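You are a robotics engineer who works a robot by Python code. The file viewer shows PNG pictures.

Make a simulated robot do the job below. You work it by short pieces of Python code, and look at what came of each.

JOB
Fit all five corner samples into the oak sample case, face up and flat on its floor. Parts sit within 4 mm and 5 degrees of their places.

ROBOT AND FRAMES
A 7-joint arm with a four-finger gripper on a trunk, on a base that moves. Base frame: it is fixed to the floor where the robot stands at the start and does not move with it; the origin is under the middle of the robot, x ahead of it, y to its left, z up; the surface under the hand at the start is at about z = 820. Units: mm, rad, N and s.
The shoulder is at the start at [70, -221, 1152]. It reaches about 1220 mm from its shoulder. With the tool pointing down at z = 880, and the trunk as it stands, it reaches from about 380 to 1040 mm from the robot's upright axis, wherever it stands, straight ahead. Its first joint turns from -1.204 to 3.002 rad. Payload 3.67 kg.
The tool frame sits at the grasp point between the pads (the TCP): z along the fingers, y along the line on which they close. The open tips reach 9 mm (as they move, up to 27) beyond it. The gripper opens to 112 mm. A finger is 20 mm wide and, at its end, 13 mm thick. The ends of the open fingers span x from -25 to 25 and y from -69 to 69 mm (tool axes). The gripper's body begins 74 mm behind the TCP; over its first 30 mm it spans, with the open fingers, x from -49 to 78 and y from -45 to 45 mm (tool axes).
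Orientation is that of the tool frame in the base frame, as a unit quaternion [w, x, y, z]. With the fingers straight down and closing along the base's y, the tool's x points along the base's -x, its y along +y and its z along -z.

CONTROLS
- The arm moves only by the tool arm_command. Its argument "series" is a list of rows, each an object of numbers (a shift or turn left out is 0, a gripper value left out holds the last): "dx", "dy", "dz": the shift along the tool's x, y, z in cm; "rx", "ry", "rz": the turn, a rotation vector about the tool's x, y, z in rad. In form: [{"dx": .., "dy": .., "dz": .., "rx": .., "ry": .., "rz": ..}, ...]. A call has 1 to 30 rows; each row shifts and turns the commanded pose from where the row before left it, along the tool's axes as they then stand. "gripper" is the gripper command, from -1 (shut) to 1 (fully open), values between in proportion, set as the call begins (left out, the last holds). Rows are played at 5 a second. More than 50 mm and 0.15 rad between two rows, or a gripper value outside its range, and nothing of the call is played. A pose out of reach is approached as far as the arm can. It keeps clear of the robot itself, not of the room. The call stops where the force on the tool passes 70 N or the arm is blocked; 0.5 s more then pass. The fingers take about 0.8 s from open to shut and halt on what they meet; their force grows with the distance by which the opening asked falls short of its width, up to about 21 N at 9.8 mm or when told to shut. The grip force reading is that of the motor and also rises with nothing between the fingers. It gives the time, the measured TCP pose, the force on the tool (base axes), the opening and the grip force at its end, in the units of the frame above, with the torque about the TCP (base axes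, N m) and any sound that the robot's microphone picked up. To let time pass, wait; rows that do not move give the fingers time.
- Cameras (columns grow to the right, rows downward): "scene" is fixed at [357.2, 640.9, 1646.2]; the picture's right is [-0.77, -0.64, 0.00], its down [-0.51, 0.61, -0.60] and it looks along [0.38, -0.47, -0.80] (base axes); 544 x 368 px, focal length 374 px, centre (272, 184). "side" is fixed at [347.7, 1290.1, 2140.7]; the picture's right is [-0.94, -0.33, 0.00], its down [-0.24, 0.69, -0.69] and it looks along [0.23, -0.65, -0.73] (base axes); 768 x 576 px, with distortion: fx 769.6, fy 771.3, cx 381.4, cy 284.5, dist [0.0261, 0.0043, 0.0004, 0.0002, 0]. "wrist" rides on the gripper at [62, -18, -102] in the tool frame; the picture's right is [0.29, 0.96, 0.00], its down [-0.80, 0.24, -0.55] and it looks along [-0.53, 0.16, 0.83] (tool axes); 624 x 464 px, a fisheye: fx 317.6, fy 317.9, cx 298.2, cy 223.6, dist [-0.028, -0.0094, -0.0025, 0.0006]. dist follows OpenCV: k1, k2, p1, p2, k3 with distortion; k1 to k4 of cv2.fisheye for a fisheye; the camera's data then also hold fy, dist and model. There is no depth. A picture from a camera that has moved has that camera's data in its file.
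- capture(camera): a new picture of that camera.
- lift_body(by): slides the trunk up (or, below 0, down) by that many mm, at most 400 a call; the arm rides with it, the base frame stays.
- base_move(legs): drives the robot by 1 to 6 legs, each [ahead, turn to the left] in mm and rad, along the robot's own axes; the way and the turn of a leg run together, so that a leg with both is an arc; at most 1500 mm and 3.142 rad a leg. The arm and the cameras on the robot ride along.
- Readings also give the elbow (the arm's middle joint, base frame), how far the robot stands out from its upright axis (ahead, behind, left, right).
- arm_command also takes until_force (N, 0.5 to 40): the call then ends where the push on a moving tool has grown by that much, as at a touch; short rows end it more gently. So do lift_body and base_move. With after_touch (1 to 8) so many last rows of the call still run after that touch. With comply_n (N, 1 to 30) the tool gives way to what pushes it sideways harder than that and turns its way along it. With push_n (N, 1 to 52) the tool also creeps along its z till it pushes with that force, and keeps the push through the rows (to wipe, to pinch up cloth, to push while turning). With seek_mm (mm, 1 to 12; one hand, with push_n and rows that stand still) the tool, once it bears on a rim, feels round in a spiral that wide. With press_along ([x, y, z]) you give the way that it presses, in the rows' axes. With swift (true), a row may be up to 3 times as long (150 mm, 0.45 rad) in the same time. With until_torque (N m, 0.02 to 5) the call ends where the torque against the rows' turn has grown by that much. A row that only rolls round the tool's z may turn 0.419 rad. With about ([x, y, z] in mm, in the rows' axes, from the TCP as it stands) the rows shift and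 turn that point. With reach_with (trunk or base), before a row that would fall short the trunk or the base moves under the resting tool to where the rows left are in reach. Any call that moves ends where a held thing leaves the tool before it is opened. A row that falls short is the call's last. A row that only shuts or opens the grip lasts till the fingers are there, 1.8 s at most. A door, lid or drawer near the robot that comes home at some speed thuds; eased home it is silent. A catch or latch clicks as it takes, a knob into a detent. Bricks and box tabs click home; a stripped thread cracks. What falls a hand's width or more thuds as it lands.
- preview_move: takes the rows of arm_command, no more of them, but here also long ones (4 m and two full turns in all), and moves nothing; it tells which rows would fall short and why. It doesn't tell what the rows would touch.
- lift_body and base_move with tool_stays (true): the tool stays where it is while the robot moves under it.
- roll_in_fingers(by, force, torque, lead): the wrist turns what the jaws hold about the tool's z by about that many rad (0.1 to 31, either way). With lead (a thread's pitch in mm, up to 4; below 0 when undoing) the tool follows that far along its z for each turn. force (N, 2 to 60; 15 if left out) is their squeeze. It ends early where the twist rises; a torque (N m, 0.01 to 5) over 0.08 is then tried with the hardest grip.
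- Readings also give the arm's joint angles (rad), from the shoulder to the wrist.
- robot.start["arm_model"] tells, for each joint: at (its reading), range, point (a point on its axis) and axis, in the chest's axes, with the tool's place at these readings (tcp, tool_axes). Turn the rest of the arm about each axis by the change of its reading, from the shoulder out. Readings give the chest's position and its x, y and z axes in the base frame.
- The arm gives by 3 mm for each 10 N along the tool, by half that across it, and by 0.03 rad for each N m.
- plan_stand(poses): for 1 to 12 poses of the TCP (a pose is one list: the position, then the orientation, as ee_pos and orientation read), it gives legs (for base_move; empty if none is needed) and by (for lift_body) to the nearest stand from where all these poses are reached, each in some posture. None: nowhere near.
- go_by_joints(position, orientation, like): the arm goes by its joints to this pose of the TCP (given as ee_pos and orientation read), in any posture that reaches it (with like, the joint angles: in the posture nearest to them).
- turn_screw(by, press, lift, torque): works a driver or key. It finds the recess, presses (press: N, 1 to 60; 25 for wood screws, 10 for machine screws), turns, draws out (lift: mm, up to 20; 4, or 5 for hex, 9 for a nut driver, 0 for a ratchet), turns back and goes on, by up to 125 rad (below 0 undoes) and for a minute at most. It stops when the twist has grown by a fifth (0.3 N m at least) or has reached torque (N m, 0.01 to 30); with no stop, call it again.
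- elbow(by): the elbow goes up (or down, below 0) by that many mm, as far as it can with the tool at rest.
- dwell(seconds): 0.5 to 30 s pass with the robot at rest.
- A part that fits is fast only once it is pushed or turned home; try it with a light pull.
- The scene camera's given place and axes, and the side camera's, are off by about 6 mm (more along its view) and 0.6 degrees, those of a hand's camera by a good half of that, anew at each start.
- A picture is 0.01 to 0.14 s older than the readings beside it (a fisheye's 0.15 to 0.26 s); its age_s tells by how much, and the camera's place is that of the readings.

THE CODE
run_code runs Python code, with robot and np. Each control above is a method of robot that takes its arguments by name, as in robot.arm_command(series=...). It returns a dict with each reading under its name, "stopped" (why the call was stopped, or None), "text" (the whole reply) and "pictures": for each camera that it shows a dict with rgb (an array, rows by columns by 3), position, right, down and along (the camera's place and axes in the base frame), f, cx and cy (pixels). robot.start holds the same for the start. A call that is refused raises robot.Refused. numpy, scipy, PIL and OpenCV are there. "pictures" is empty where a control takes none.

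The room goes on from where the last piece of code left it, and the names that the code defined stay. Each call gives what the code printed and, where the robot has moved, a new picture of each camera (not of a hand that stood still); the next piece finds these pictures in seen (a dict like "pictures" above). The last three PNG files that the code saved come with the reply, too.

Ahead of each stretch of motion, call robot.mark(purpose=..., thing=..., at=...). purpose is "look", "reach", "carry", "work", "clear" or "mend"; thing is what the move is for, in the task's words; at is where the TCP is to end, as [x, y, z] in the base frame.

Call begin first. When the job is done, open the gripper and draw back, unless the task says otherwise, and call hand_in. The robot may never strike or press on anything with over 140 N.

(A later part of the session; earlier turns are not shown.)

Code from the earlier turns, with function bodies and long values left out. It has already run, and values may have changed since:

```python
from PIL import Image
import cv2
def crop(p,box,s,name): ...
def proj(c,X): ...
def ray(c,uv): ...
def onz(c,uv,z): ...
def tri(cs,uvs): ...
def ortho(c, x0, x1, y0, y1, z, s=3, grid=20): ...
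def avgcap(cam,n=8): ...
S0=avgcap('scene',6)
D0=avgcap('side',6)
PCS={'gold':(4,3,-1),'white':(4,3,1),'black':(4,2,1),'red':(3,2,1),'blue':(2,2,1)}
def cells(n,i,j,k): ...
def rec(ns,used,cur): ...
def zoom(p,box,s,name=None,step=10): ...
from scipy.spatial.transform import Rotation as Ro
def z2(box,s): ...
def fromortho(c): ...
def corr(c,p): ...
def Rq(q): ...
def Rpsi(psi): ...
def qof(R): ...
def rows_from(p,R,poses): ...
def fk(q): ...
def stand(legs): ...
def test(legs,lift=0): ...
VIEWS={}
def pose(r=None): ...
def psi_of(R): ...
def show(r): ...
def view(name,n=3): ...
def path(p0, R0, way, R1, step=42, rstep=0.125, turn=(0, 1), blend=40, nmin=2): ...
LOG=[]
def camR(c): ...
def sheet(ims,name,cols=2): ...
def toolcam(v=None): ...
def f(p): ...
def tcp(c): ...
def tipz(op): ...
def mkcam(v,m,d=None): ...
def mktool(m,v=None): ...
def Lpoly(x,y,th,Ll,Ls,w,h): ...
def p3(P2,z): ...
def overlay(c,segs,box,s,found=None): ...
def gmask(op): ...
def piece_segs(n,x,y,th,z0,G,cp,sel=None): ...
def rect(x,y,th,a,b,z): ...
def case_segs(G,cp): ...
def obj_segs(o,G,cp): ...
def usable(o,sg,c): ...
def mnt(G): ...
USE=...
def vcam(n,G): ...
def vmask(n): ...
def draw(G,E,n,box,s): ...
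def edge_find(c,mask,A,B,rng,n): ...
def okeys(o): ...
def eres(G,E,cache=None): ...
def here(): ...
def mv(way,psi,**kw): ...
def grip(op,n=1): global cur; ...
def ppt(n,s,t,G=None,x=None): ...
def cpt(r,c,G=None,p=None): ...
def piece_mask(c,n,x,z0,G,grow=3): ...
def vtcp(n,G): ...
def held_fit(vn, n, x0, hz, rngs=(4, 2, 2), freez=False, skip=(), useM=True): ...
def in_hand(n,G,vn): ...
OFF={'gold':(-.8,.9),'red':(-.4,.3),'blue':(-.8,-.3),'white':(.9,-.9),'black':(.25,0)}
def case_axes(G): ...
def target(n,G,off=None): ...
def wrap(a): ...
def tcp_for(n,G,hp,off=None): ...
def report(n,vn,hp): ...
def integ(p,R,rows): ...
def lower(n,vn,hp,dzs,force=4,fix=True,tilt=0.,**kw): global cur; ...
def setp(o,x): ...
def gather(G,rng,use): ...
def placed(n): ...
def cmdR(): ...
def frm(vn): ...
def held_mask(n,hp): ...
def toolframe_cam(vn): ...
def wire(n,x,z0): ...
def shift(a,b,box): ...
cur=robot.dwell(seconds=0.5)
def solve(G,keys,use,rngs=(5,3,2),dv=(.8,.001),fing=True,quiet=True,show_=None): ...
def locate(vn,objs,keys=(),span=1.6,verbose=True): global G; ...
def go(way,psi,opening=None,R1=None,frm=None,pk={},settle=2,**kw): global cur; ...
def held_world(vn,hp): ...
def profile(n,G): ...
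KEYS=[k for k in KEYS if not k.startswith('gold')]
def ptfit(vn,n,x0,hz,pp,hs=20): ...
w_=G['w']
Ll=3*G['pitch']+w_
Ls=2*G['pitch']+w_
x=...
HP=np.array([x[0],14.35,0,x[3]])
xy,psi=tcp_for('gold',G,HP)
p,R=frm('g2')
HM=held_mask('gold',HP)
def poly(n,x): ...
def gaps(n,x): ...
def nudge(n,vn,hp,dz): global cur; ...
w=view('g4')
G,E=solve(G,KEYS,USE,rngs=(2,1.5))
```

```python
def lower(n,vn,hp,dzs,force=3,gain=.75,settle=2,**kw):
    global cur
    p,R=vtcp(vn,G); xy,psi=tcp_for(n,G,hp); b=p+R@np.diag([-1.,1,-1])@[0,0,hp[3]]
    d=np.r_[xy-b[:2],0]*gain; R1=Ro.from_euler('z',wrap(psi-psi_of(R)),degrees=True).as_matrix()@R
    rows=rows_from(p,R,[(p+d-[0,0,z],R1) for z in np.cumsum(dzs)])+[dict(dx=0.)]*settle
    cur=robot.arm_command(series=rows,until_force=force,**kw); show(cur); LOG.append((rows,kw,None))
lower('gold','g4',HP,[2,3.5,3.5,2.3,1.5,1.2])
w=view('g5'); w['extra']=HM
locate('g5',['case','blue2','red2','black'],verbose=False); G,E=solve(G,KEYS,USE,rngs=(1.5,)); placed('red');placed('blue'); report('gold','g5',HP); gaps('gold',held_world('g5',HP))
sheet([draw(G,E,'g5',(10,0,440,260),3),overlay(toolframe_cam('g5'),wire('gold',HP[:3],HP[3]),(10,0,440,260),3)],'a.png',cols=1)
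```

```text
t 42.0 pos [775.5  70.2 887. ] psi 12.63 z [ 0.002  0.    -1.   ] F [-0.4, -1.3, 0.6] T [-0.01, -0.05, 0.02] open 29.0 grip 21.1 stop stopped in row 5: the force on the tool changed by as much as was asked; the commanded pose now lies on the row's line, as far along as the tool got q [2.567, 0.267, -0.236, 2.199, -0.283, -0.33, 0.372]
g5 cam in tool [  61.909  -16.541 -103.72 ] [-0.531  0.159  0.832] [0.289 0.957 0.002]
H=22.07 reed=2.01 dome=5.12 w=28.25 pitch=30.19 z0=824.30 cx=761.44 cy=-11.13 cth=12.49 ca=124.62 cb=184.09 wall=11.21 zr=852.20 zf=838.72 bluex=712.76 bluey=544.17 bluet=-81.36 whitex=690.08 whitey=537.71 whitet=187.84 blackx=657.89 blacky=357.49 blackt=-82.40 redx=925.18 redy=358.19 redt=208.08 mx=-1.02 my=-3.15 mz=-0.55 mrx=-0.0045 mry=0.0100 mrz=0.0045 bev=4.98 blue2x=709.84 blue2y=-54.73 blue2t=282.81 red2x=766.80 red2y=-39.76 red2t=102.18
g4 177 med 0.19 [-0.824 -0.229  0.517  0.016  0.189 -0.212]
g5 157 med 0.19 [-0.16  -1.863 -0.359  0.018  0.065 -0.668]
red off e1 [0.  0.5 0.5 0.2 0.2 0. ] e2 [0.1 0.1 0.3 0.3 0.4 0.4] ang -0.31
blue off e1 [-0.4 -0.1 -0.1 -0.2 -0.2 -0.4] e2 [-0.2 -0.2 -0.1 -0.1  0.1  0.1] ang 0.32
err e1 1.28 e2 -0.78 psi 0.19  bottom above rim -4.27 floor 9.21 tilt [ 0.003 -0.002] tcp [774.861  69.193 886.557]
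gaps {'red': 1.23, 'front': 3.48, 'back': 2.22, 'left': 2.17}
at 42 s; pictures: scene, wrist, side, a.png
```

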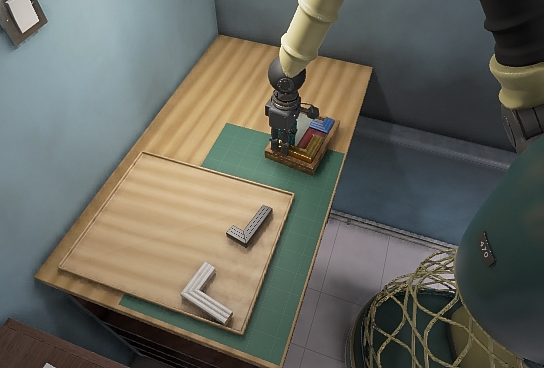

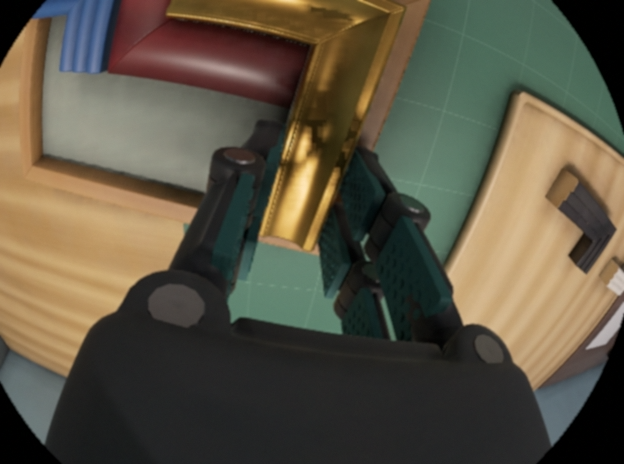

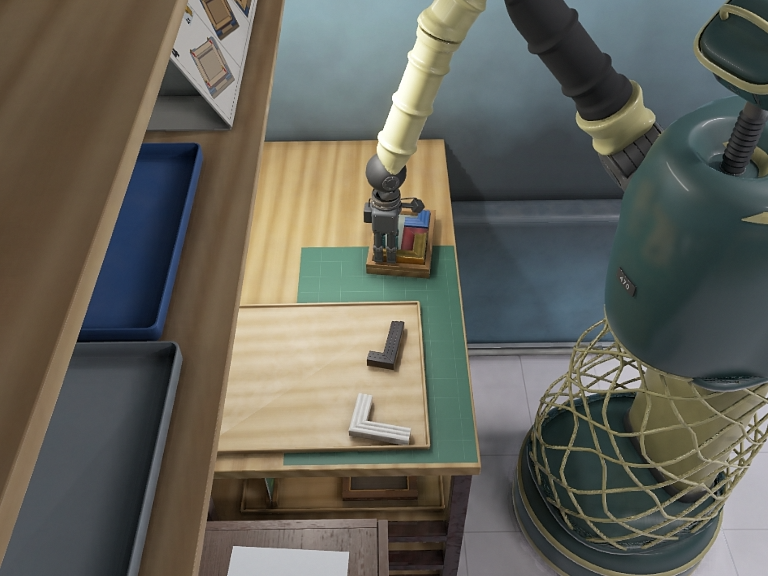

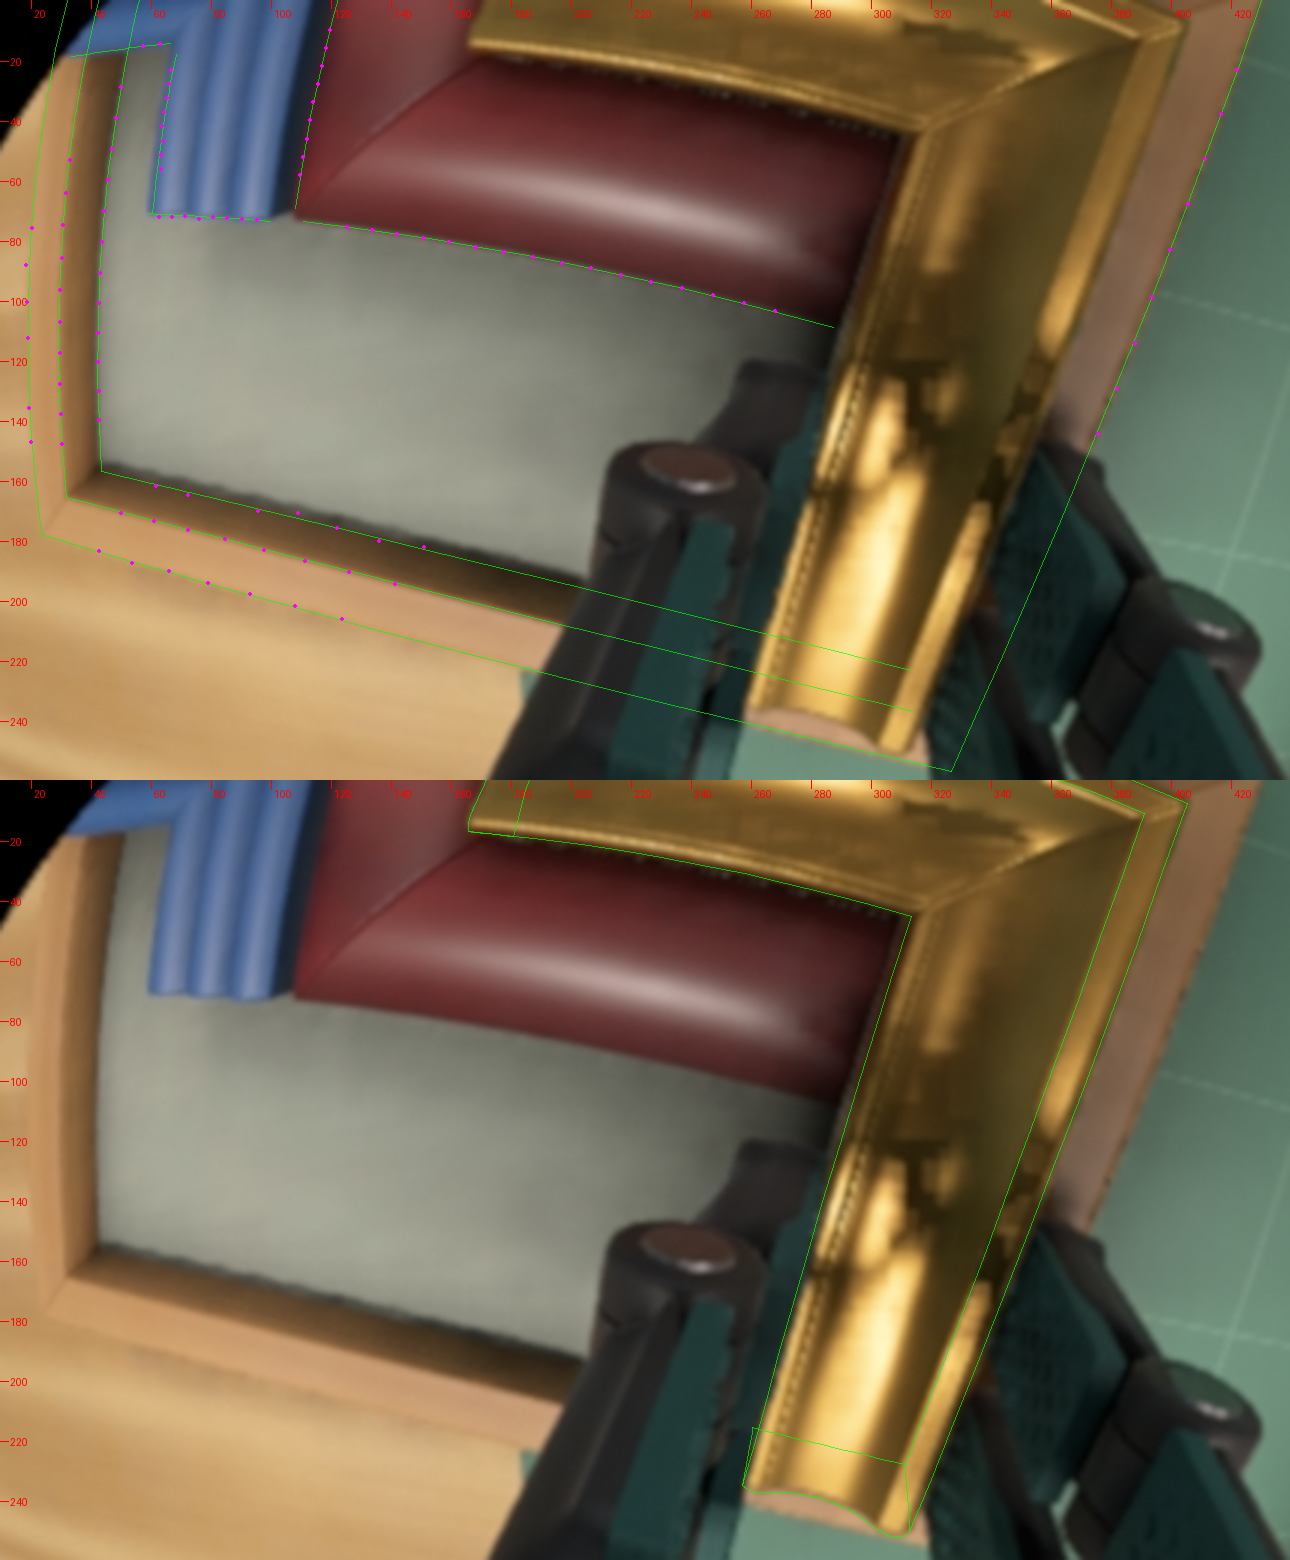

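```python
for b in[(165,3,215,16),(300,25,340,42),(258,222,315,238),(370,3,402,30)]: print(b,shift('g3','g4',b),shift('g4','g5',b))
VIEWS['S0']=S0;VIEWS['D0']=D0;VIEWS['S']=avgcap('scene',3);VIEWS['D']=avgcap('side',3)
print(shift('S0','S',(300,160,325,180)),shift('S0','S',(325,115,345,140)),shift('D0','D',(410,264,436,282)),shift('D0','D',(362,262,380,280)))
cur=robot.dwell(seconds=1.0); show(cur); w=view('g6')
print(shift('g5','g6',(500,80,545,120)),shift('g5','g6',(20,145,70,190)))
sheet([zoom(VIEWS['S'],(255,95,350,185),8),zoom(VIEWS['D'],(355,195,450,285),8),zoom(w,(330,0,440,170),5),zoom(w,(140,0,330,120),4)],'a.png')
```

```text
(165, 3, 215, 16) (array([ 0.43, -0.05]), 0.995) (array([ 0.53, -0.12]), 0.989)
(300, 25, 340, 42) (array([-0.  , -0.23]), 0.954) (array([ 0.23, -0.33]), 0.943)
(258, 222, 315, 238) (array([-0.03,  0.03]), 1.0) (array([ 0.05, -0.33]), 0.996)
(370, 3, 402, 30) (array([ 0.03, -0.02]), 0.998) (array([0.03, 0.03]), 0.998)
(array([-0.19,  0.39]), 0.763) (array([ 0.25, -0.22]), 0.629) (array([-0.03,  0.41]), 0.905) (array([-0.66,  0.13]), 0.799)
t 43.0 pos [775.6  70.1 886.9] psi 12.63 z [ 0.002  0.    -1.   ] F [0.1, -0.6, -1.0] T [-0.01, -0.05, -0.01] open 29.0 grip 20.5 stop None q [2.567, 0.269, -0.236, 2.199, -0.283, -0.33, 0.372]
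g6 cam in tool [  61.887  -16.444 -103.72 ] [-0.531  0.159  0.832] [0.289 0.957 0.001]
(array([-0.75, -0.24]), 1.0) (array([-0.09, -0.39]), 0.999)
at 43 s; pictures: scene, wrist, side, a.png
```

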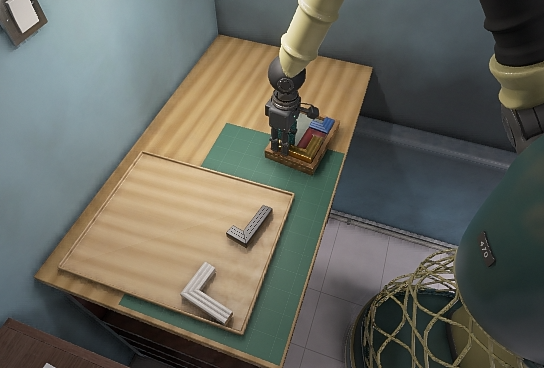

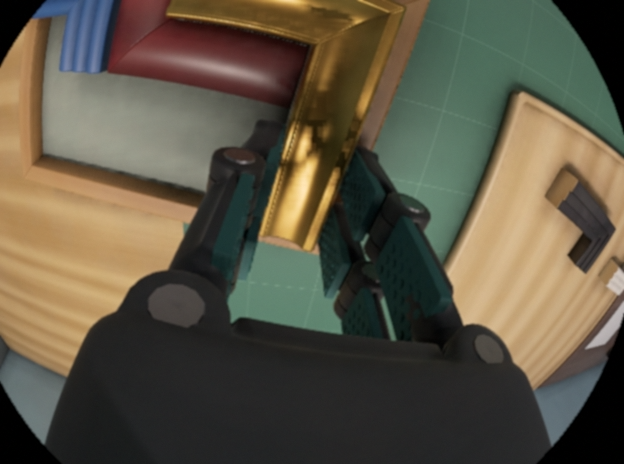

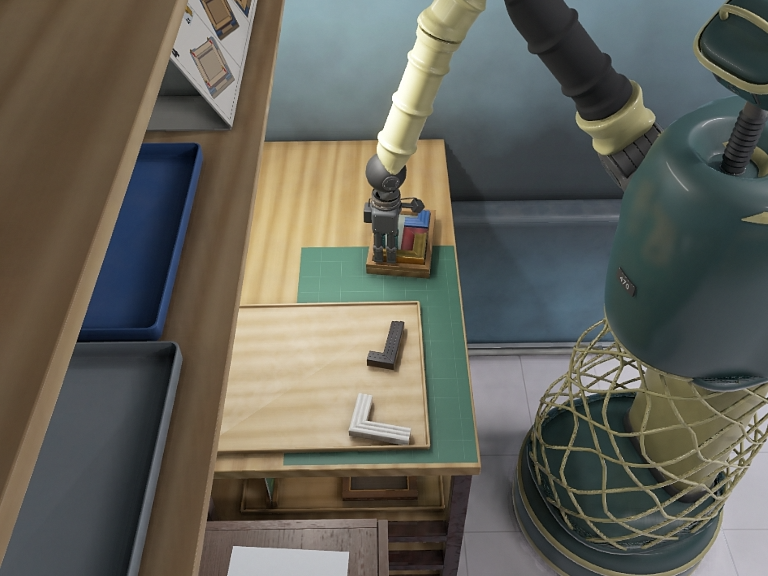

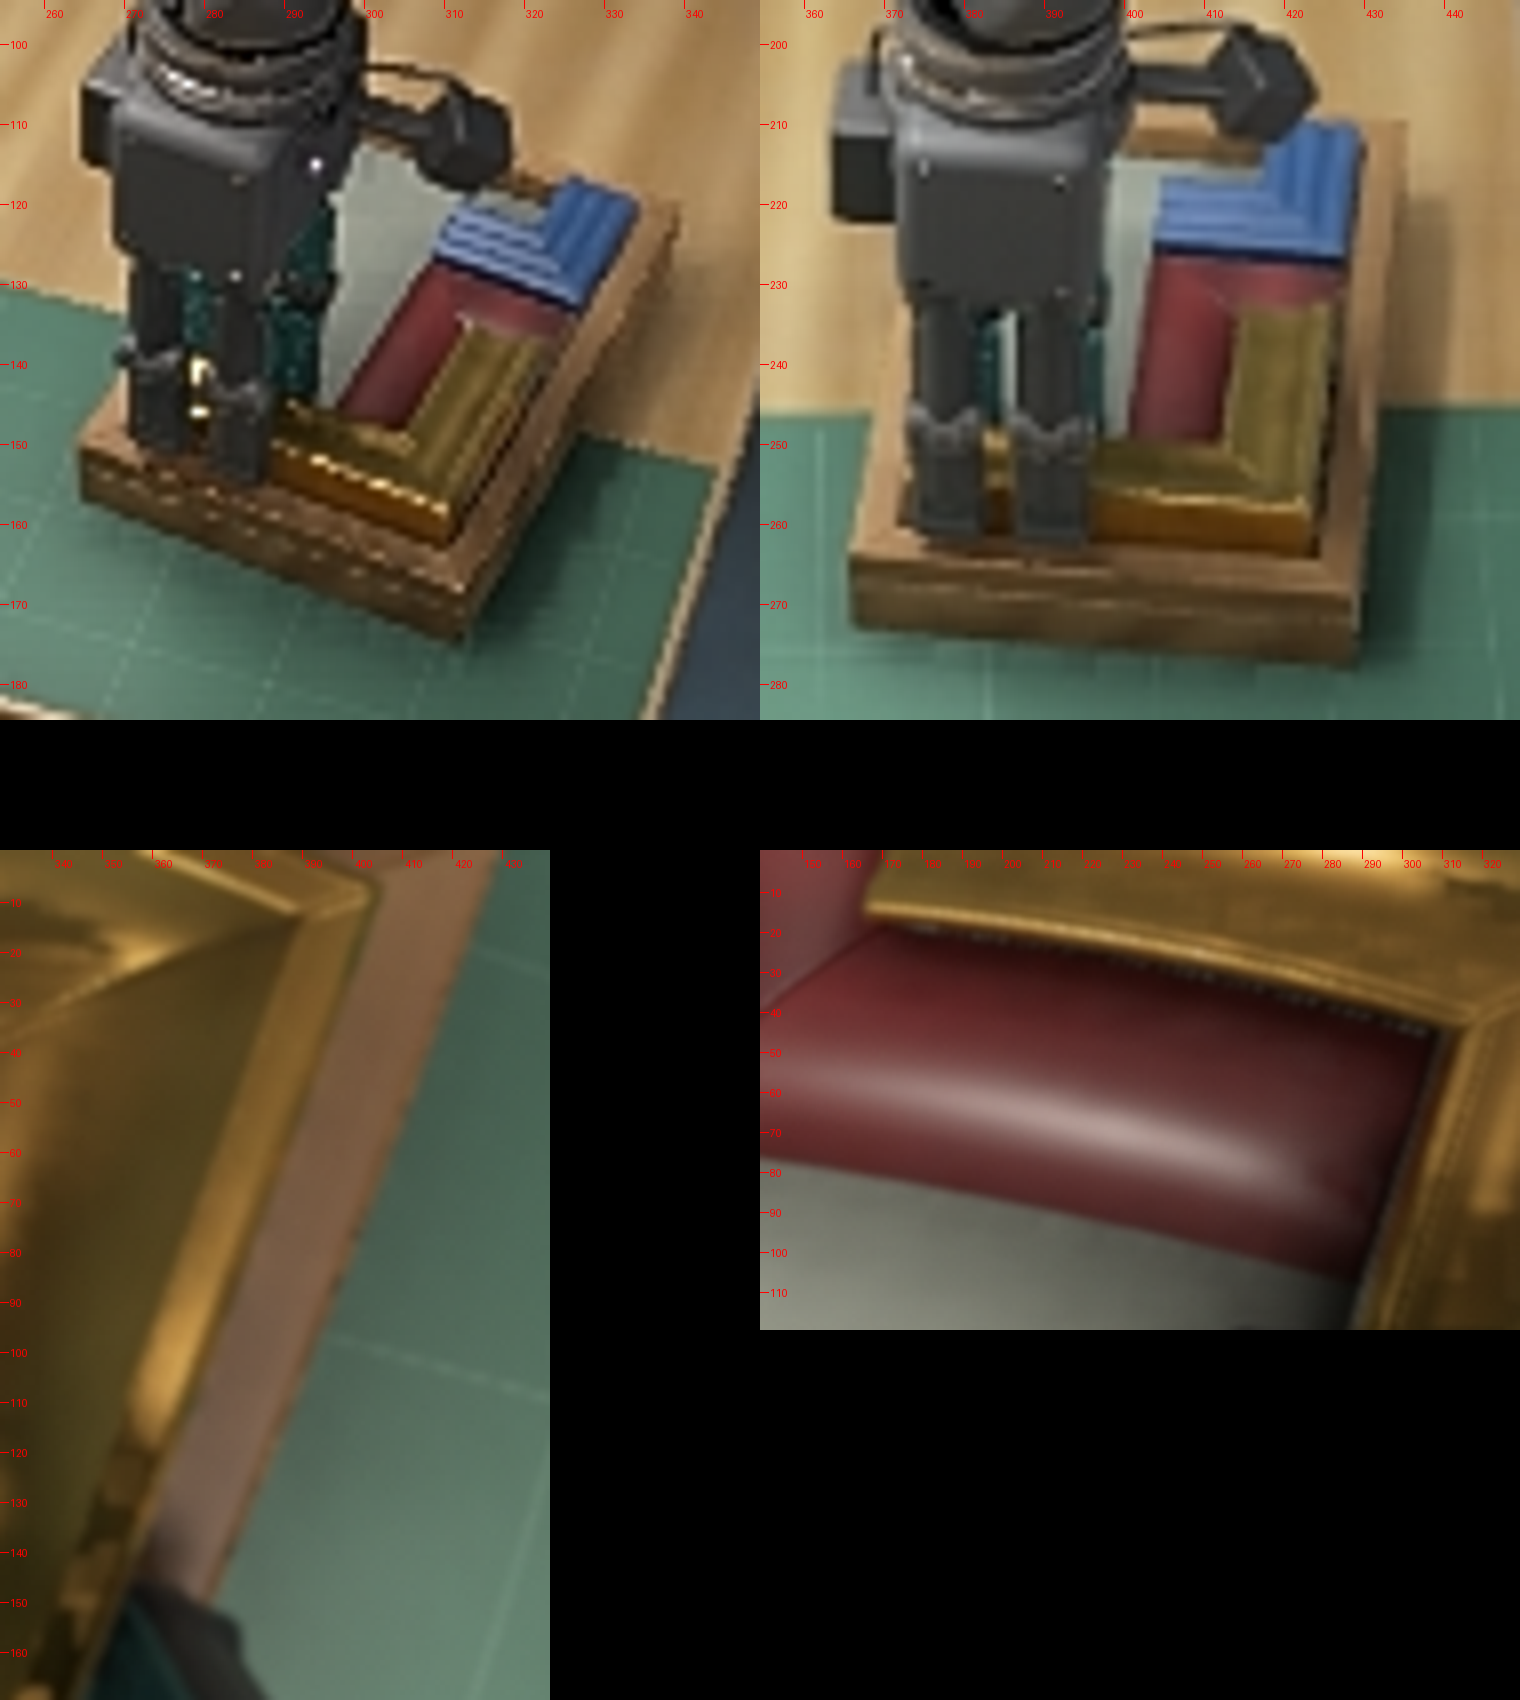

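```python
VIEWS['g6']['extra']=HM; locate('g6',['case','blue2','red2','black'],verbose=False); report('gold','g6',HP)
OFF['gold']=(-.3,.3)
lower('gold','g6',HP,[1.3,1.2,1,.8],force=4)
w=view('g7'); w['extra']=HM
locate('g7',['case','blue2','red2','black'],verbose=False); report('gold','g7',HP); gaps('gold',held_world('g7',HP))
```

```text
err e1 1.25 e2 -0.37 psi 0.22  bottom above rim -3.84 floor 9.65 tilt [ 0.003 -0.001] tcp [774.753  69.555 886.99 ]
t 44.4 pos [775.8  69.8 883.4] psi 12.63 z [ 0.002  0.    -1.   ] F [-0.1, -0.2, 0.4] T [0.02, -0.04, 0.01] open 29.0 grip 21.2 stop None q [2.56, 0.271, -0.237, 2.199, -0.283, -0.323, 0.37]
g7 cam in tool [  63.179  -17.179 -103.422] [-0.531  0.159  0.832] [0.288 0.958 0.001]
err e1 0.05 e2 -0.48 psi 0.22  bottom above rim -7.72 floor 5.77 tilt [ 0.002 -0.001] tcp [774.098  68.614 883.113]
gaps {'red': 0.99, 'front': 2.59, 'back': 3.09, 'left': 2.51}
at 44 s; pictures: scene, wrist, side
```

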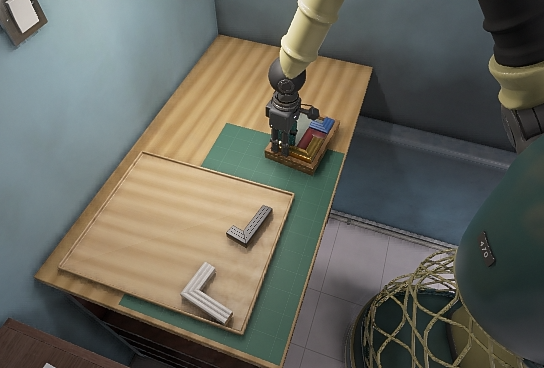

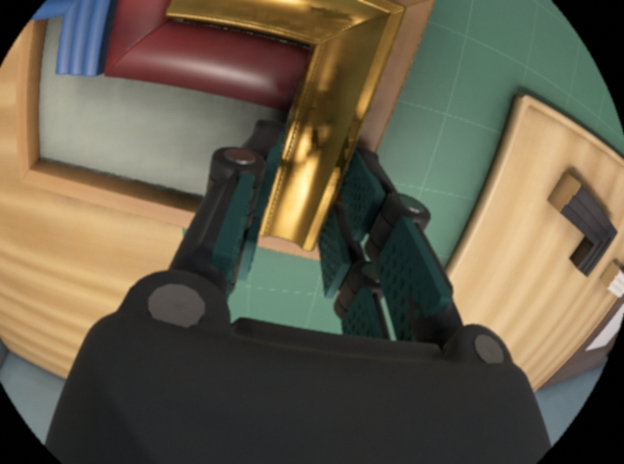

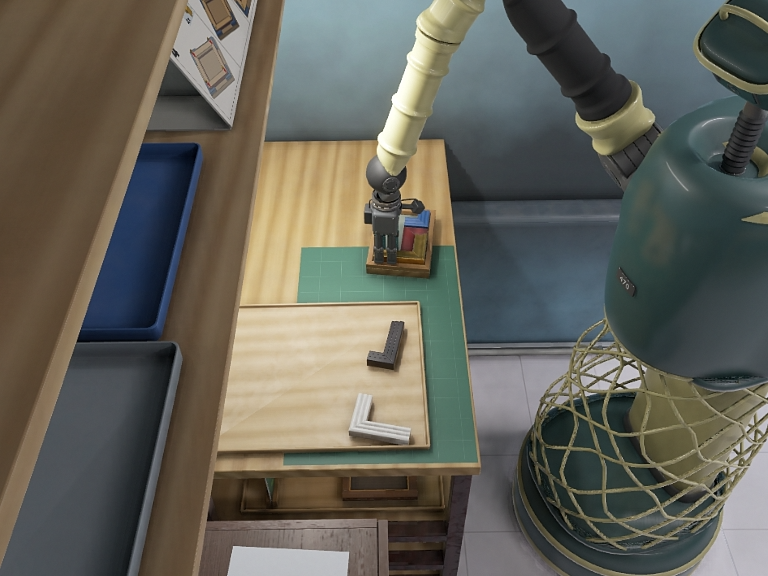

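```python
setp('gold2',held_world('g7',HP))
robot.mark(purpose='clear',thing='gold corner sample',at=[774,69,930])
grip(41,2); w=view('g8'); w['extra']=HM
locate('g8',['case','blue2','red2','black'],verbose=False)
p,R=vtcp('g8',G); hz=G['zf']-p[2]
sheet([overlay(toolframe_cam('g8'),wire('gold',HP[:3],hz),(10,0,440,260),3)],'a.png',cols=1)
```

```text
t 45.2 pos [774.5  70.4 883.5] psi 12.40 z [ 0.002  0.    -1.   ] F [0.1, 0.6, -0.6] T [-0.01, 0.02, 0.04] open 41.2 grip 0.1 stop None q [2.559, 0.271, -0.237, 2.199, -0.279, -0.321, 0.374]
g8 cam in tool [  60.7    -18.575 -103.417] [-0.531  0.159  0.833] [ 0.287  0.958 -0.   ]
at 45 s; pictures: scene, wrist, side, a.png
```

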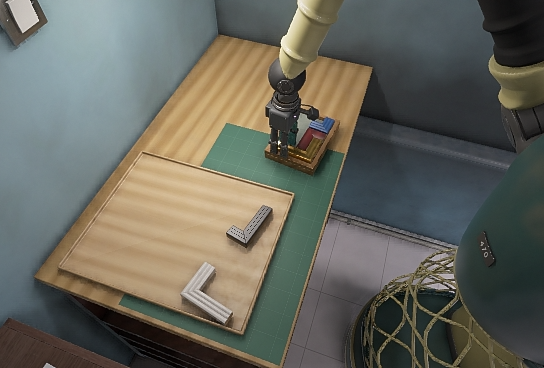

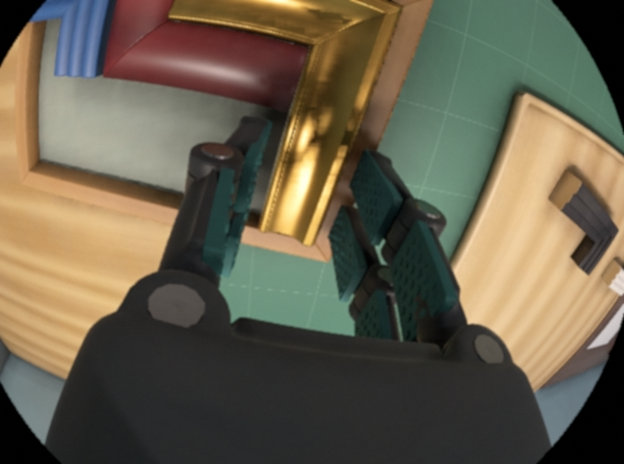

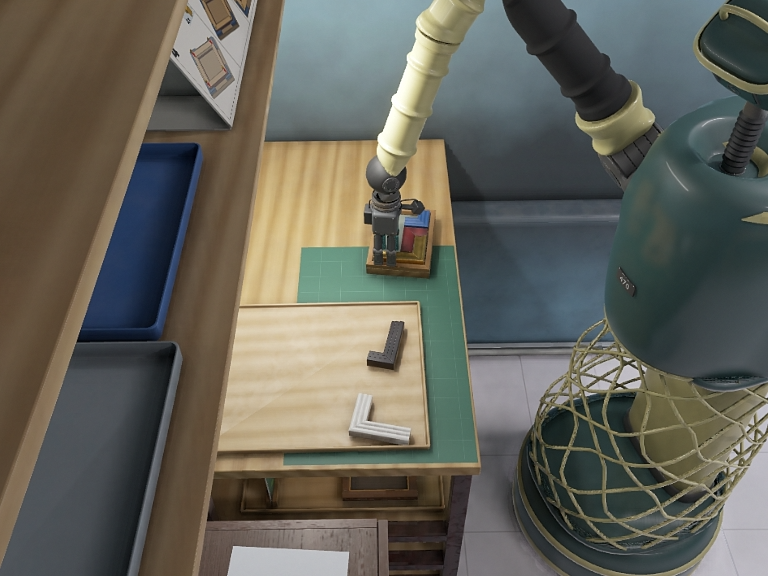

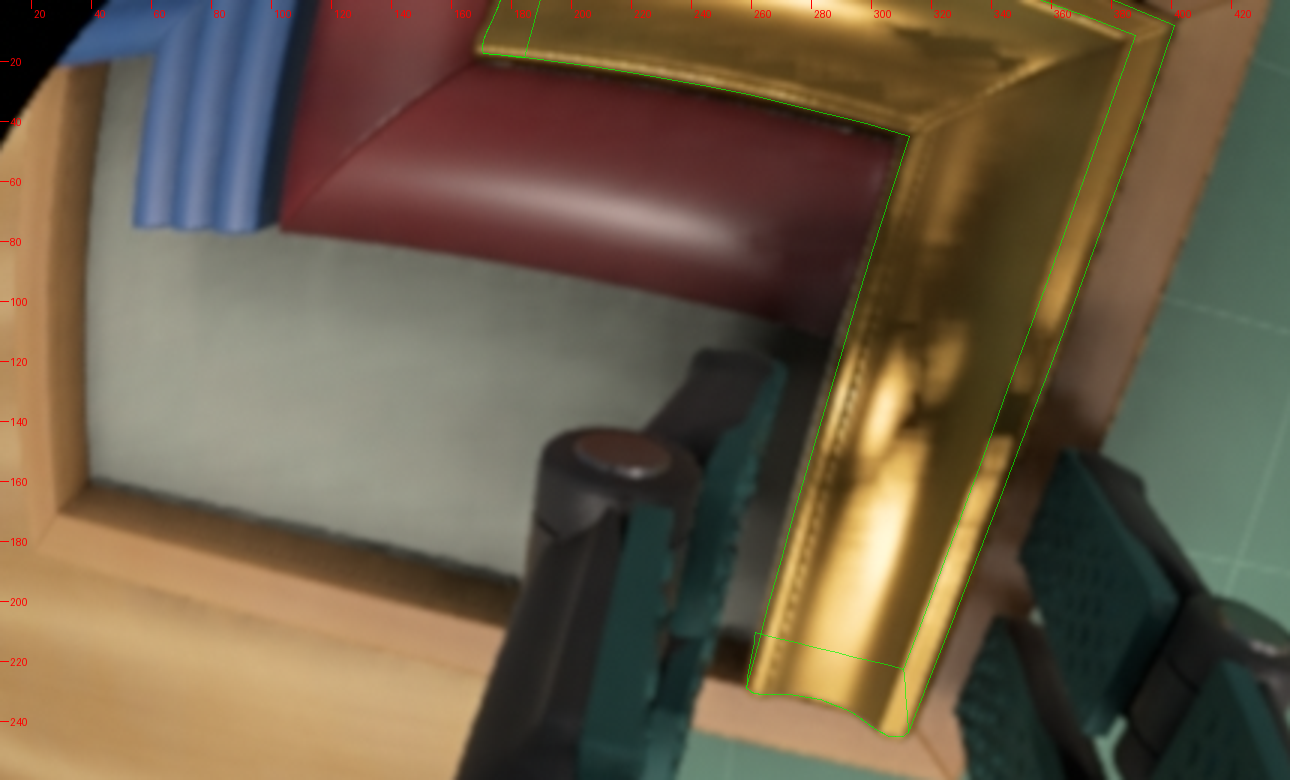

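```python
x=ptfit('g8','gold',HP[:3],hz,[(0,0,19.7,(400,8.3)),(w_,w_,17.9,(310.8,43.8)),(Ll,w_,17.9,(258.6,229.3)),(w_,Ls,17.9,(168,17.3))],hs=.3)
setp('gold2',held_world('g8',x)); placed('gold')
g=ppt('white',58,14.2); p,R=frm('g8'); psi=wrap(G['whitet']-180)
robot.mark(purpose='reach',thing='white corner sample',at=[g[0],g[1],864])
go([[p[0],p[1],935],[g[0]+8,g[1]-24,935],[g[0],g[1],902]],psi,frm=(p,R),pk=dict(turn=(.08,.9),blend=45))
w=view('w1'); locate('w1',['white','black','paper'],span=.8); G,E=solve(G,KEYS,USE,rngs=(2,1.5)); print(in_hand('white',G,'w1'))
draw(G,E,'w1',(100,0,560,330),3).save('a.png')
```

```text
[-89.52  13.68   0.29 -43.74] [-0.1 -1.2  0.1  0.9 -0.8 -0.7  1.   0.8  0.4]
gold off e1 [-0.1 -0.1 -0.  -0.   0.1  0.1] e2 [-0.6 -0.3 -0.3 -0.5 -0.5 -0.6] ang 0.13
t 48.8 pos [633.6 517.  904.8] psi 8.02 z [-0.     0.004 -1.   ] F [-0.2, -0.1, -0.7] T [0.01, 0.0, -0.01] open 41.2 grip 0.1 stop None q [2.382, -0.246, 0.3, 1.719, -0.058, -0.63, 0.962]
w1 cam in tool [  61.472  -16.769 -103.985] [-0.532  0.157  0.832] [0.287 0.958 0.003]
[(np.float64(89.8), [-1.7, 1.1, 0.8]), (np.float64(89.6), [-1.7, 1.1, 0.8]), (np.float64(74.7), [-0.6, 1.3, 0.6]), (np.float64(62.1), [0.3, -0.4, -1.3]), (np.float64(62.0), [0.3, -0.4, -1.3])]
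H=21.89 reed=2.05 dome=4.98 w=28.36 pitch=30.11 z0=824.65 cx=761.48 cy=-10.73 cth=12.48 ca=124.54 cb=183.93 wall=11.20 zr=852.38 zf=838.96 bluex=713.20 bluey=543.67 bluet=-81.41 whitex=690.65 whitey=537.18 whitet=187.79 blackx=658.26 blacky=357.14 blackt=-82.47 redx=925.35 redy=357.73 redt=208.10 mx=-0.90 my=-3.09 mz=-0.64 mrx=-0.0043 mry=0.0098 mrz=0.0051 bev=4.91 blue2x=709.99 blue2y=-54.41 blue2t=282.60 red2x=766.88 red2y=-39.30 red2t=102.26
g8 176 med 0.21 [-0.977 -0.518 -0.587  0.226  0.117 -0.985]
w1 115 med 0.16 [-1.046  0.731  0.741  0.635 -0.005  0.226]
[ 59.841  10.553 179.771 -81.212]
at 49 s; pictures: scene, wrist, side, a.png
```

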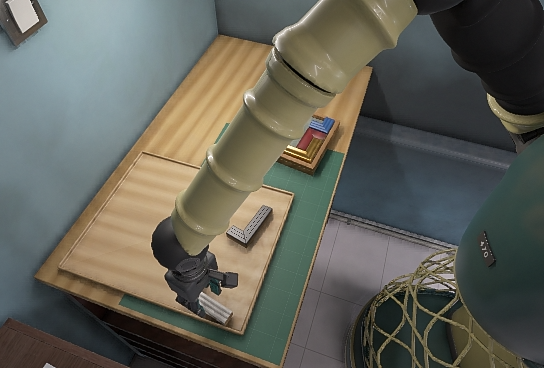

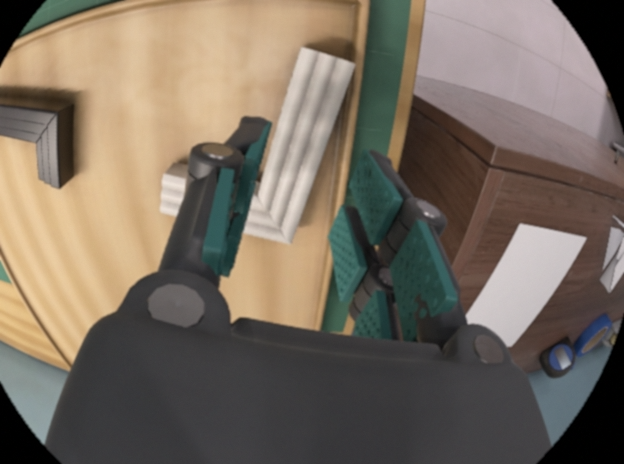

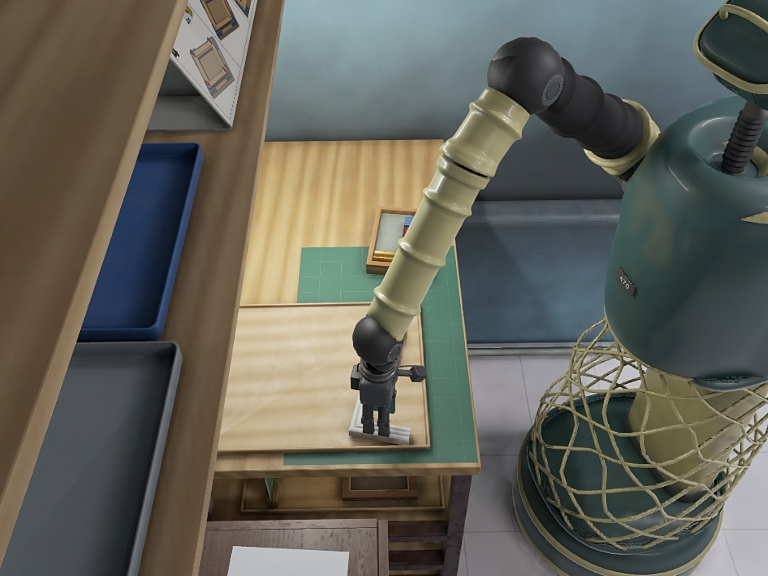

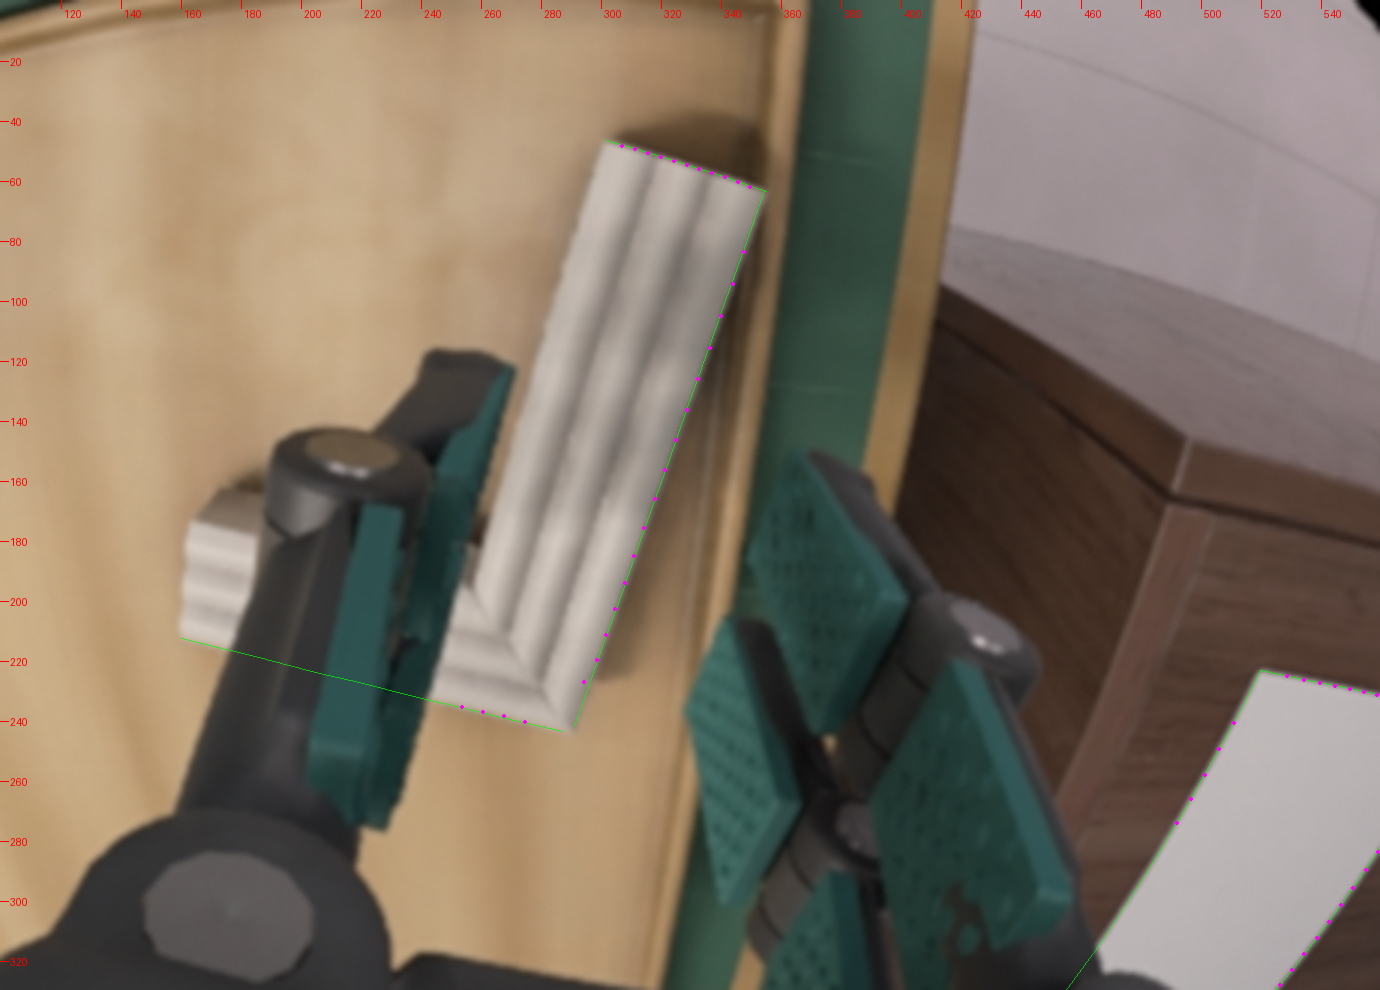

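```python
print(tri([vcam(v,G) for v in('c1','g3','start')],[np.array(u) for u in((551,215.5),(501,89.5),(364.9,126.9))]))
sheet([zoom(VIEWS['c1'],(530,200,580,250),8),zoom(VIEWS['g3'],(485,75,535,125),8),zoom(VIEWS['g8'],(505,80,555,130),8)],'a.png',cols=3)
```

```text
(array([664.367, 158.968, 828.225]), [array([-0.2,  1.4]), array([-1. , -1.3]), array([ 0.5, -0.5])])
at 49 s; pictures: a.png
```

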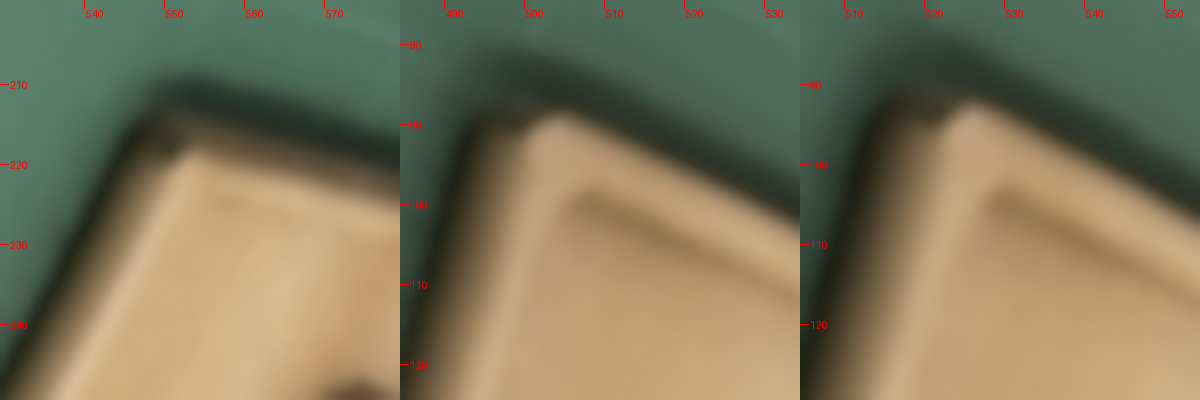

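```python
print(tri([vcam(v,G) for v in('c1','g3','start')],[np.array(u) for u in((552.7,218.2),(503,89),(364.9,126.9))]))
g=ppt('white',58.5,14.2); psi=wrap(G['whitet']-180); z=G['z0']+40
go([[g[0],g[1],884],[g[0],g[1],z]],psi,frm=frm('w1'),pk=dict(step=18,turn=(0,.6),blend=10),settle=1)
p,R=here(); print(p,g)
if cur['stopped'] is None and abs(cur['ft_force'][2])<2.5 and np.linalg.norm(p[:2]-g)<4:
    grip(0)
w=view('w2')
HP,c,sg,fd=held_fit('w2','white',[58.5,14.3,180],-40,rngs=(6,3,2),freez=True)
overlay(c,wire('white',HP[:3],HP[3]),(110,20,420,310),4,fd).save('a.png')
```

```text
(array([664.249, 157.666, 832.501]), [array([-0. ,  0.5]), array([-0.6, -0.8]), array([ 0.3, -0. ])])
t 50.1 pos [634.1 513.5 862. ] psi 8.02 z [-0.     0.002 -1.   ] F [0.2, 0.0, -1.0] T [-0.01, -0.03, 0.02] open 41.2 grip 0.0 stop None q [2.32, -0.26, 0.278, 1.717, -0.059, -0.571, 0.956]
[635.884 515.358 861.634] [634.615 515.185]
t 50.7 pos [635.2 513.3 863.4] psi 7.57 z [-0.002  0.002 -1.   ] F [-0.9, 0.5, 1.1] T [0.0, -0.04, 0.06] open 28.9 grip 20.9 stop None q [2.321, -0.26, 0.278, 1.717, -0.056, -0.571, 0.96]
w2 cam in tool [  61.078  -16.912 -103.023] [-0.531  0.161  0.832] [ 0.29   0.957 -0.   ]
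held white [ 57.55  13.22 179.25 -39.14] {'loT': 0.03, 'leT': -0.03, 'soT': 0.0}
at 51 s; pictures: scene, wrist, side, a.png
```

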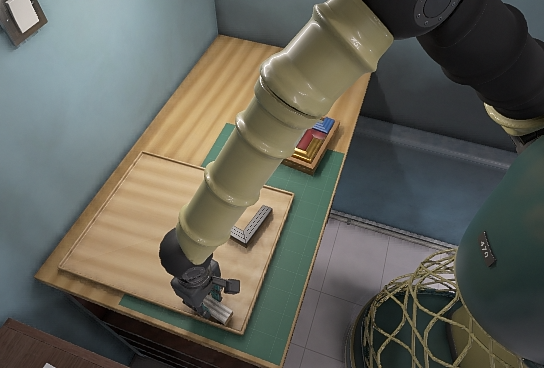

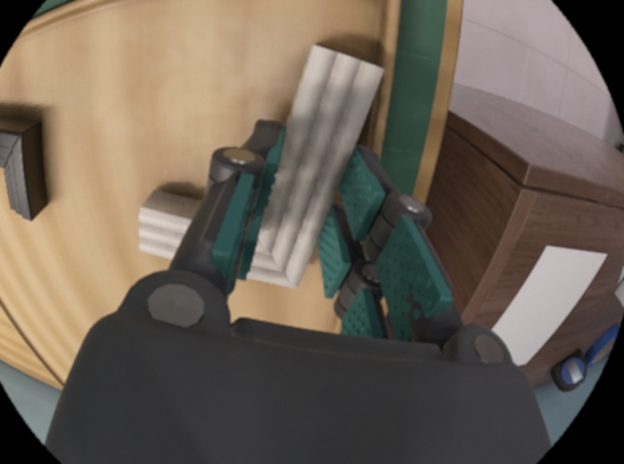

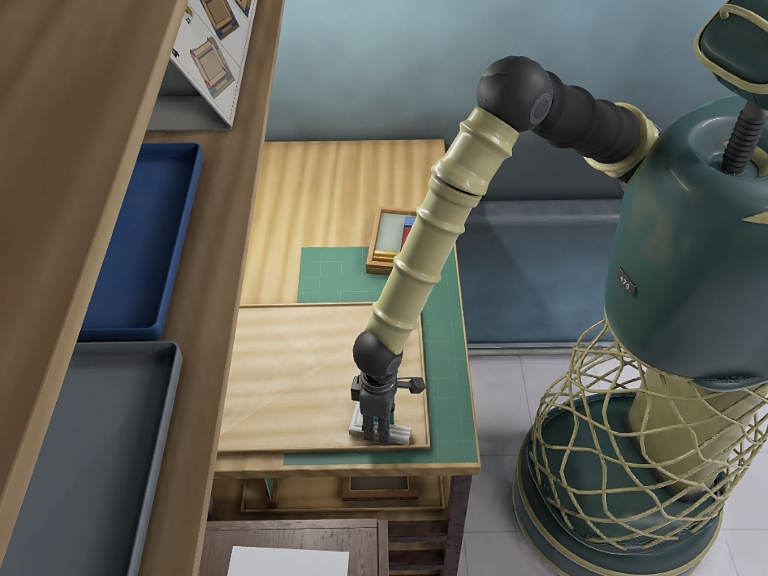

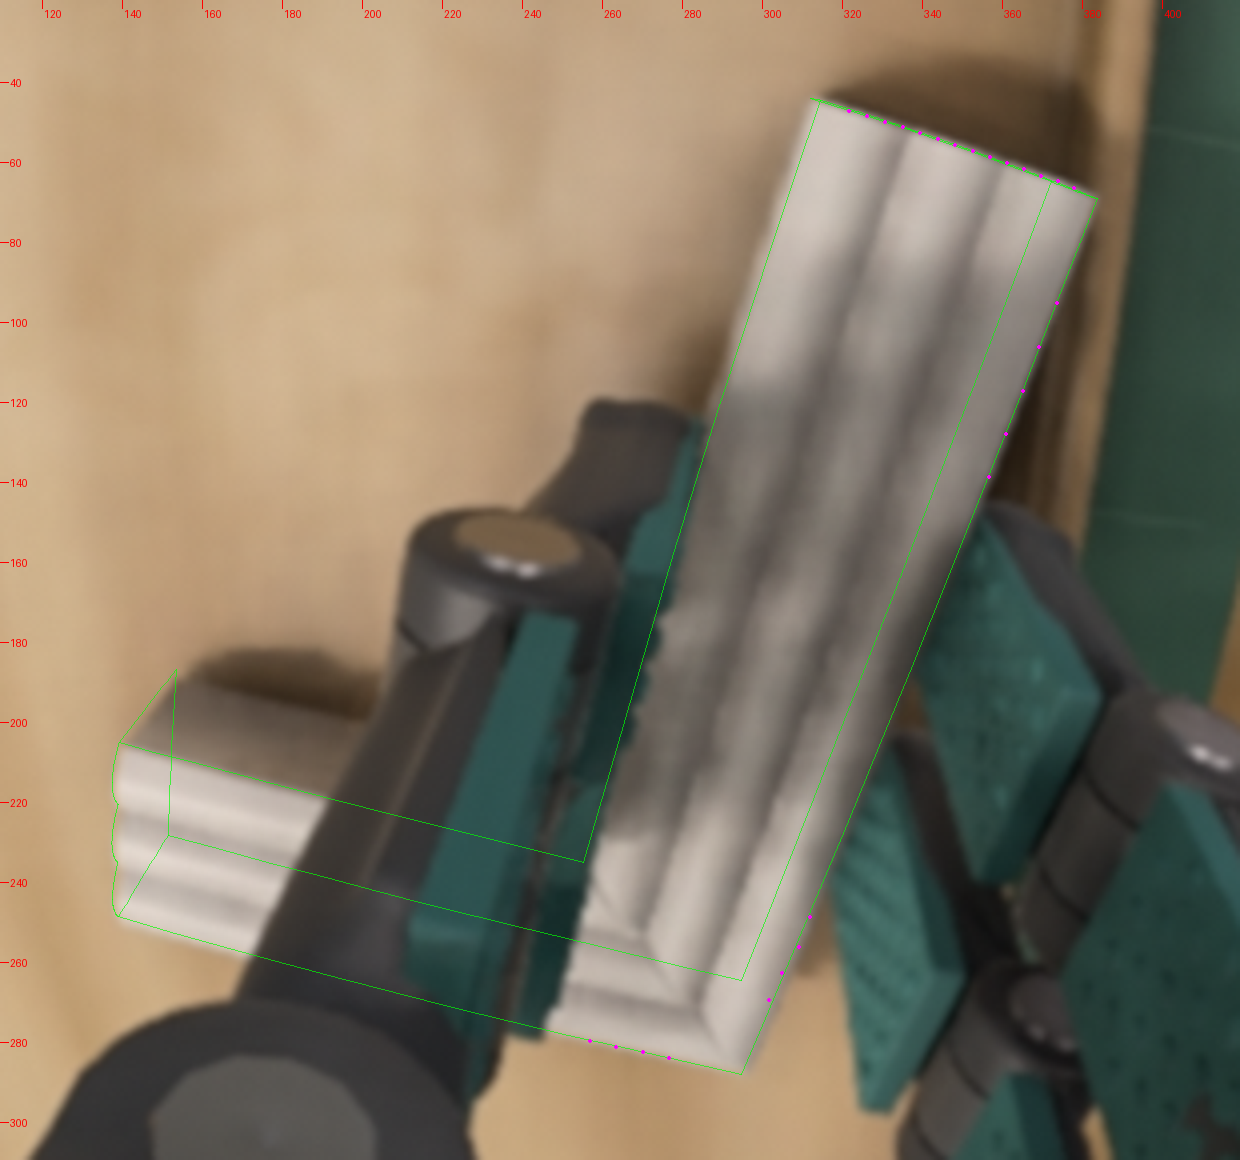

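```python
HP=np.array([57.7,14.2,179.9,-38.7]); OFF['white']=(1.2,-.8)
xy,psi=tcp_for('white',G,HP); print(xy,psi); gaps('white',target('white',G))
robot.mark(purpose='carry',thing='white corner sample',at=[xy[0],xy[1],883])
p,R=frm('w2')
go([[p[0],p[1],932],[xy[0]-6,xy[1]+24,932],[xy[0],xy[1],906]],psi,frm=(p,R),pk=dict(turn=(.1,.88),blend=45,step=40))
w=view('w3'); Image.fromarray(w['rgb']).resize((1248,928),Image.BICUBIC).save('b.png')
hp,c,sg,fd=held_fit('w3','white',HP[:3],HP[3],rngs=(3,2),freez=True)
overlay(c,wire('white',HP[:3],HP[3]),(110,20,420,310),4,fd).save('a.png')
```

```text
[813.674 -32.552] -77.41979489422492
gaps {'blue': 2.09, 'back': 1.72, 'right': 1.71}
t 54.8 pos [814.6 -34.5 901.9] psi -77.34 z [ 0.003  0.003 -1.   ] F [-0.7, 0.5, -0.7] T [0.02, -0.01, 0.02] open 28.9 grip 20.6 stop None q [2.576, 0.246, -0.497, 2.168, 0.211, -0.372, 1.276]
w3 cam in tool [  62.477  -19.316 -103.405] [-0.531  0.161  0.832] [ 0.289  0.957 -0.   ]
held white [ 57.39  14.1  179.67 -39.16] {'loT': -0.02, 'leT': 0.01, 'soT': 0.02}
at 55 s; pictures: scene, wrist, side, b.png, a.png
```

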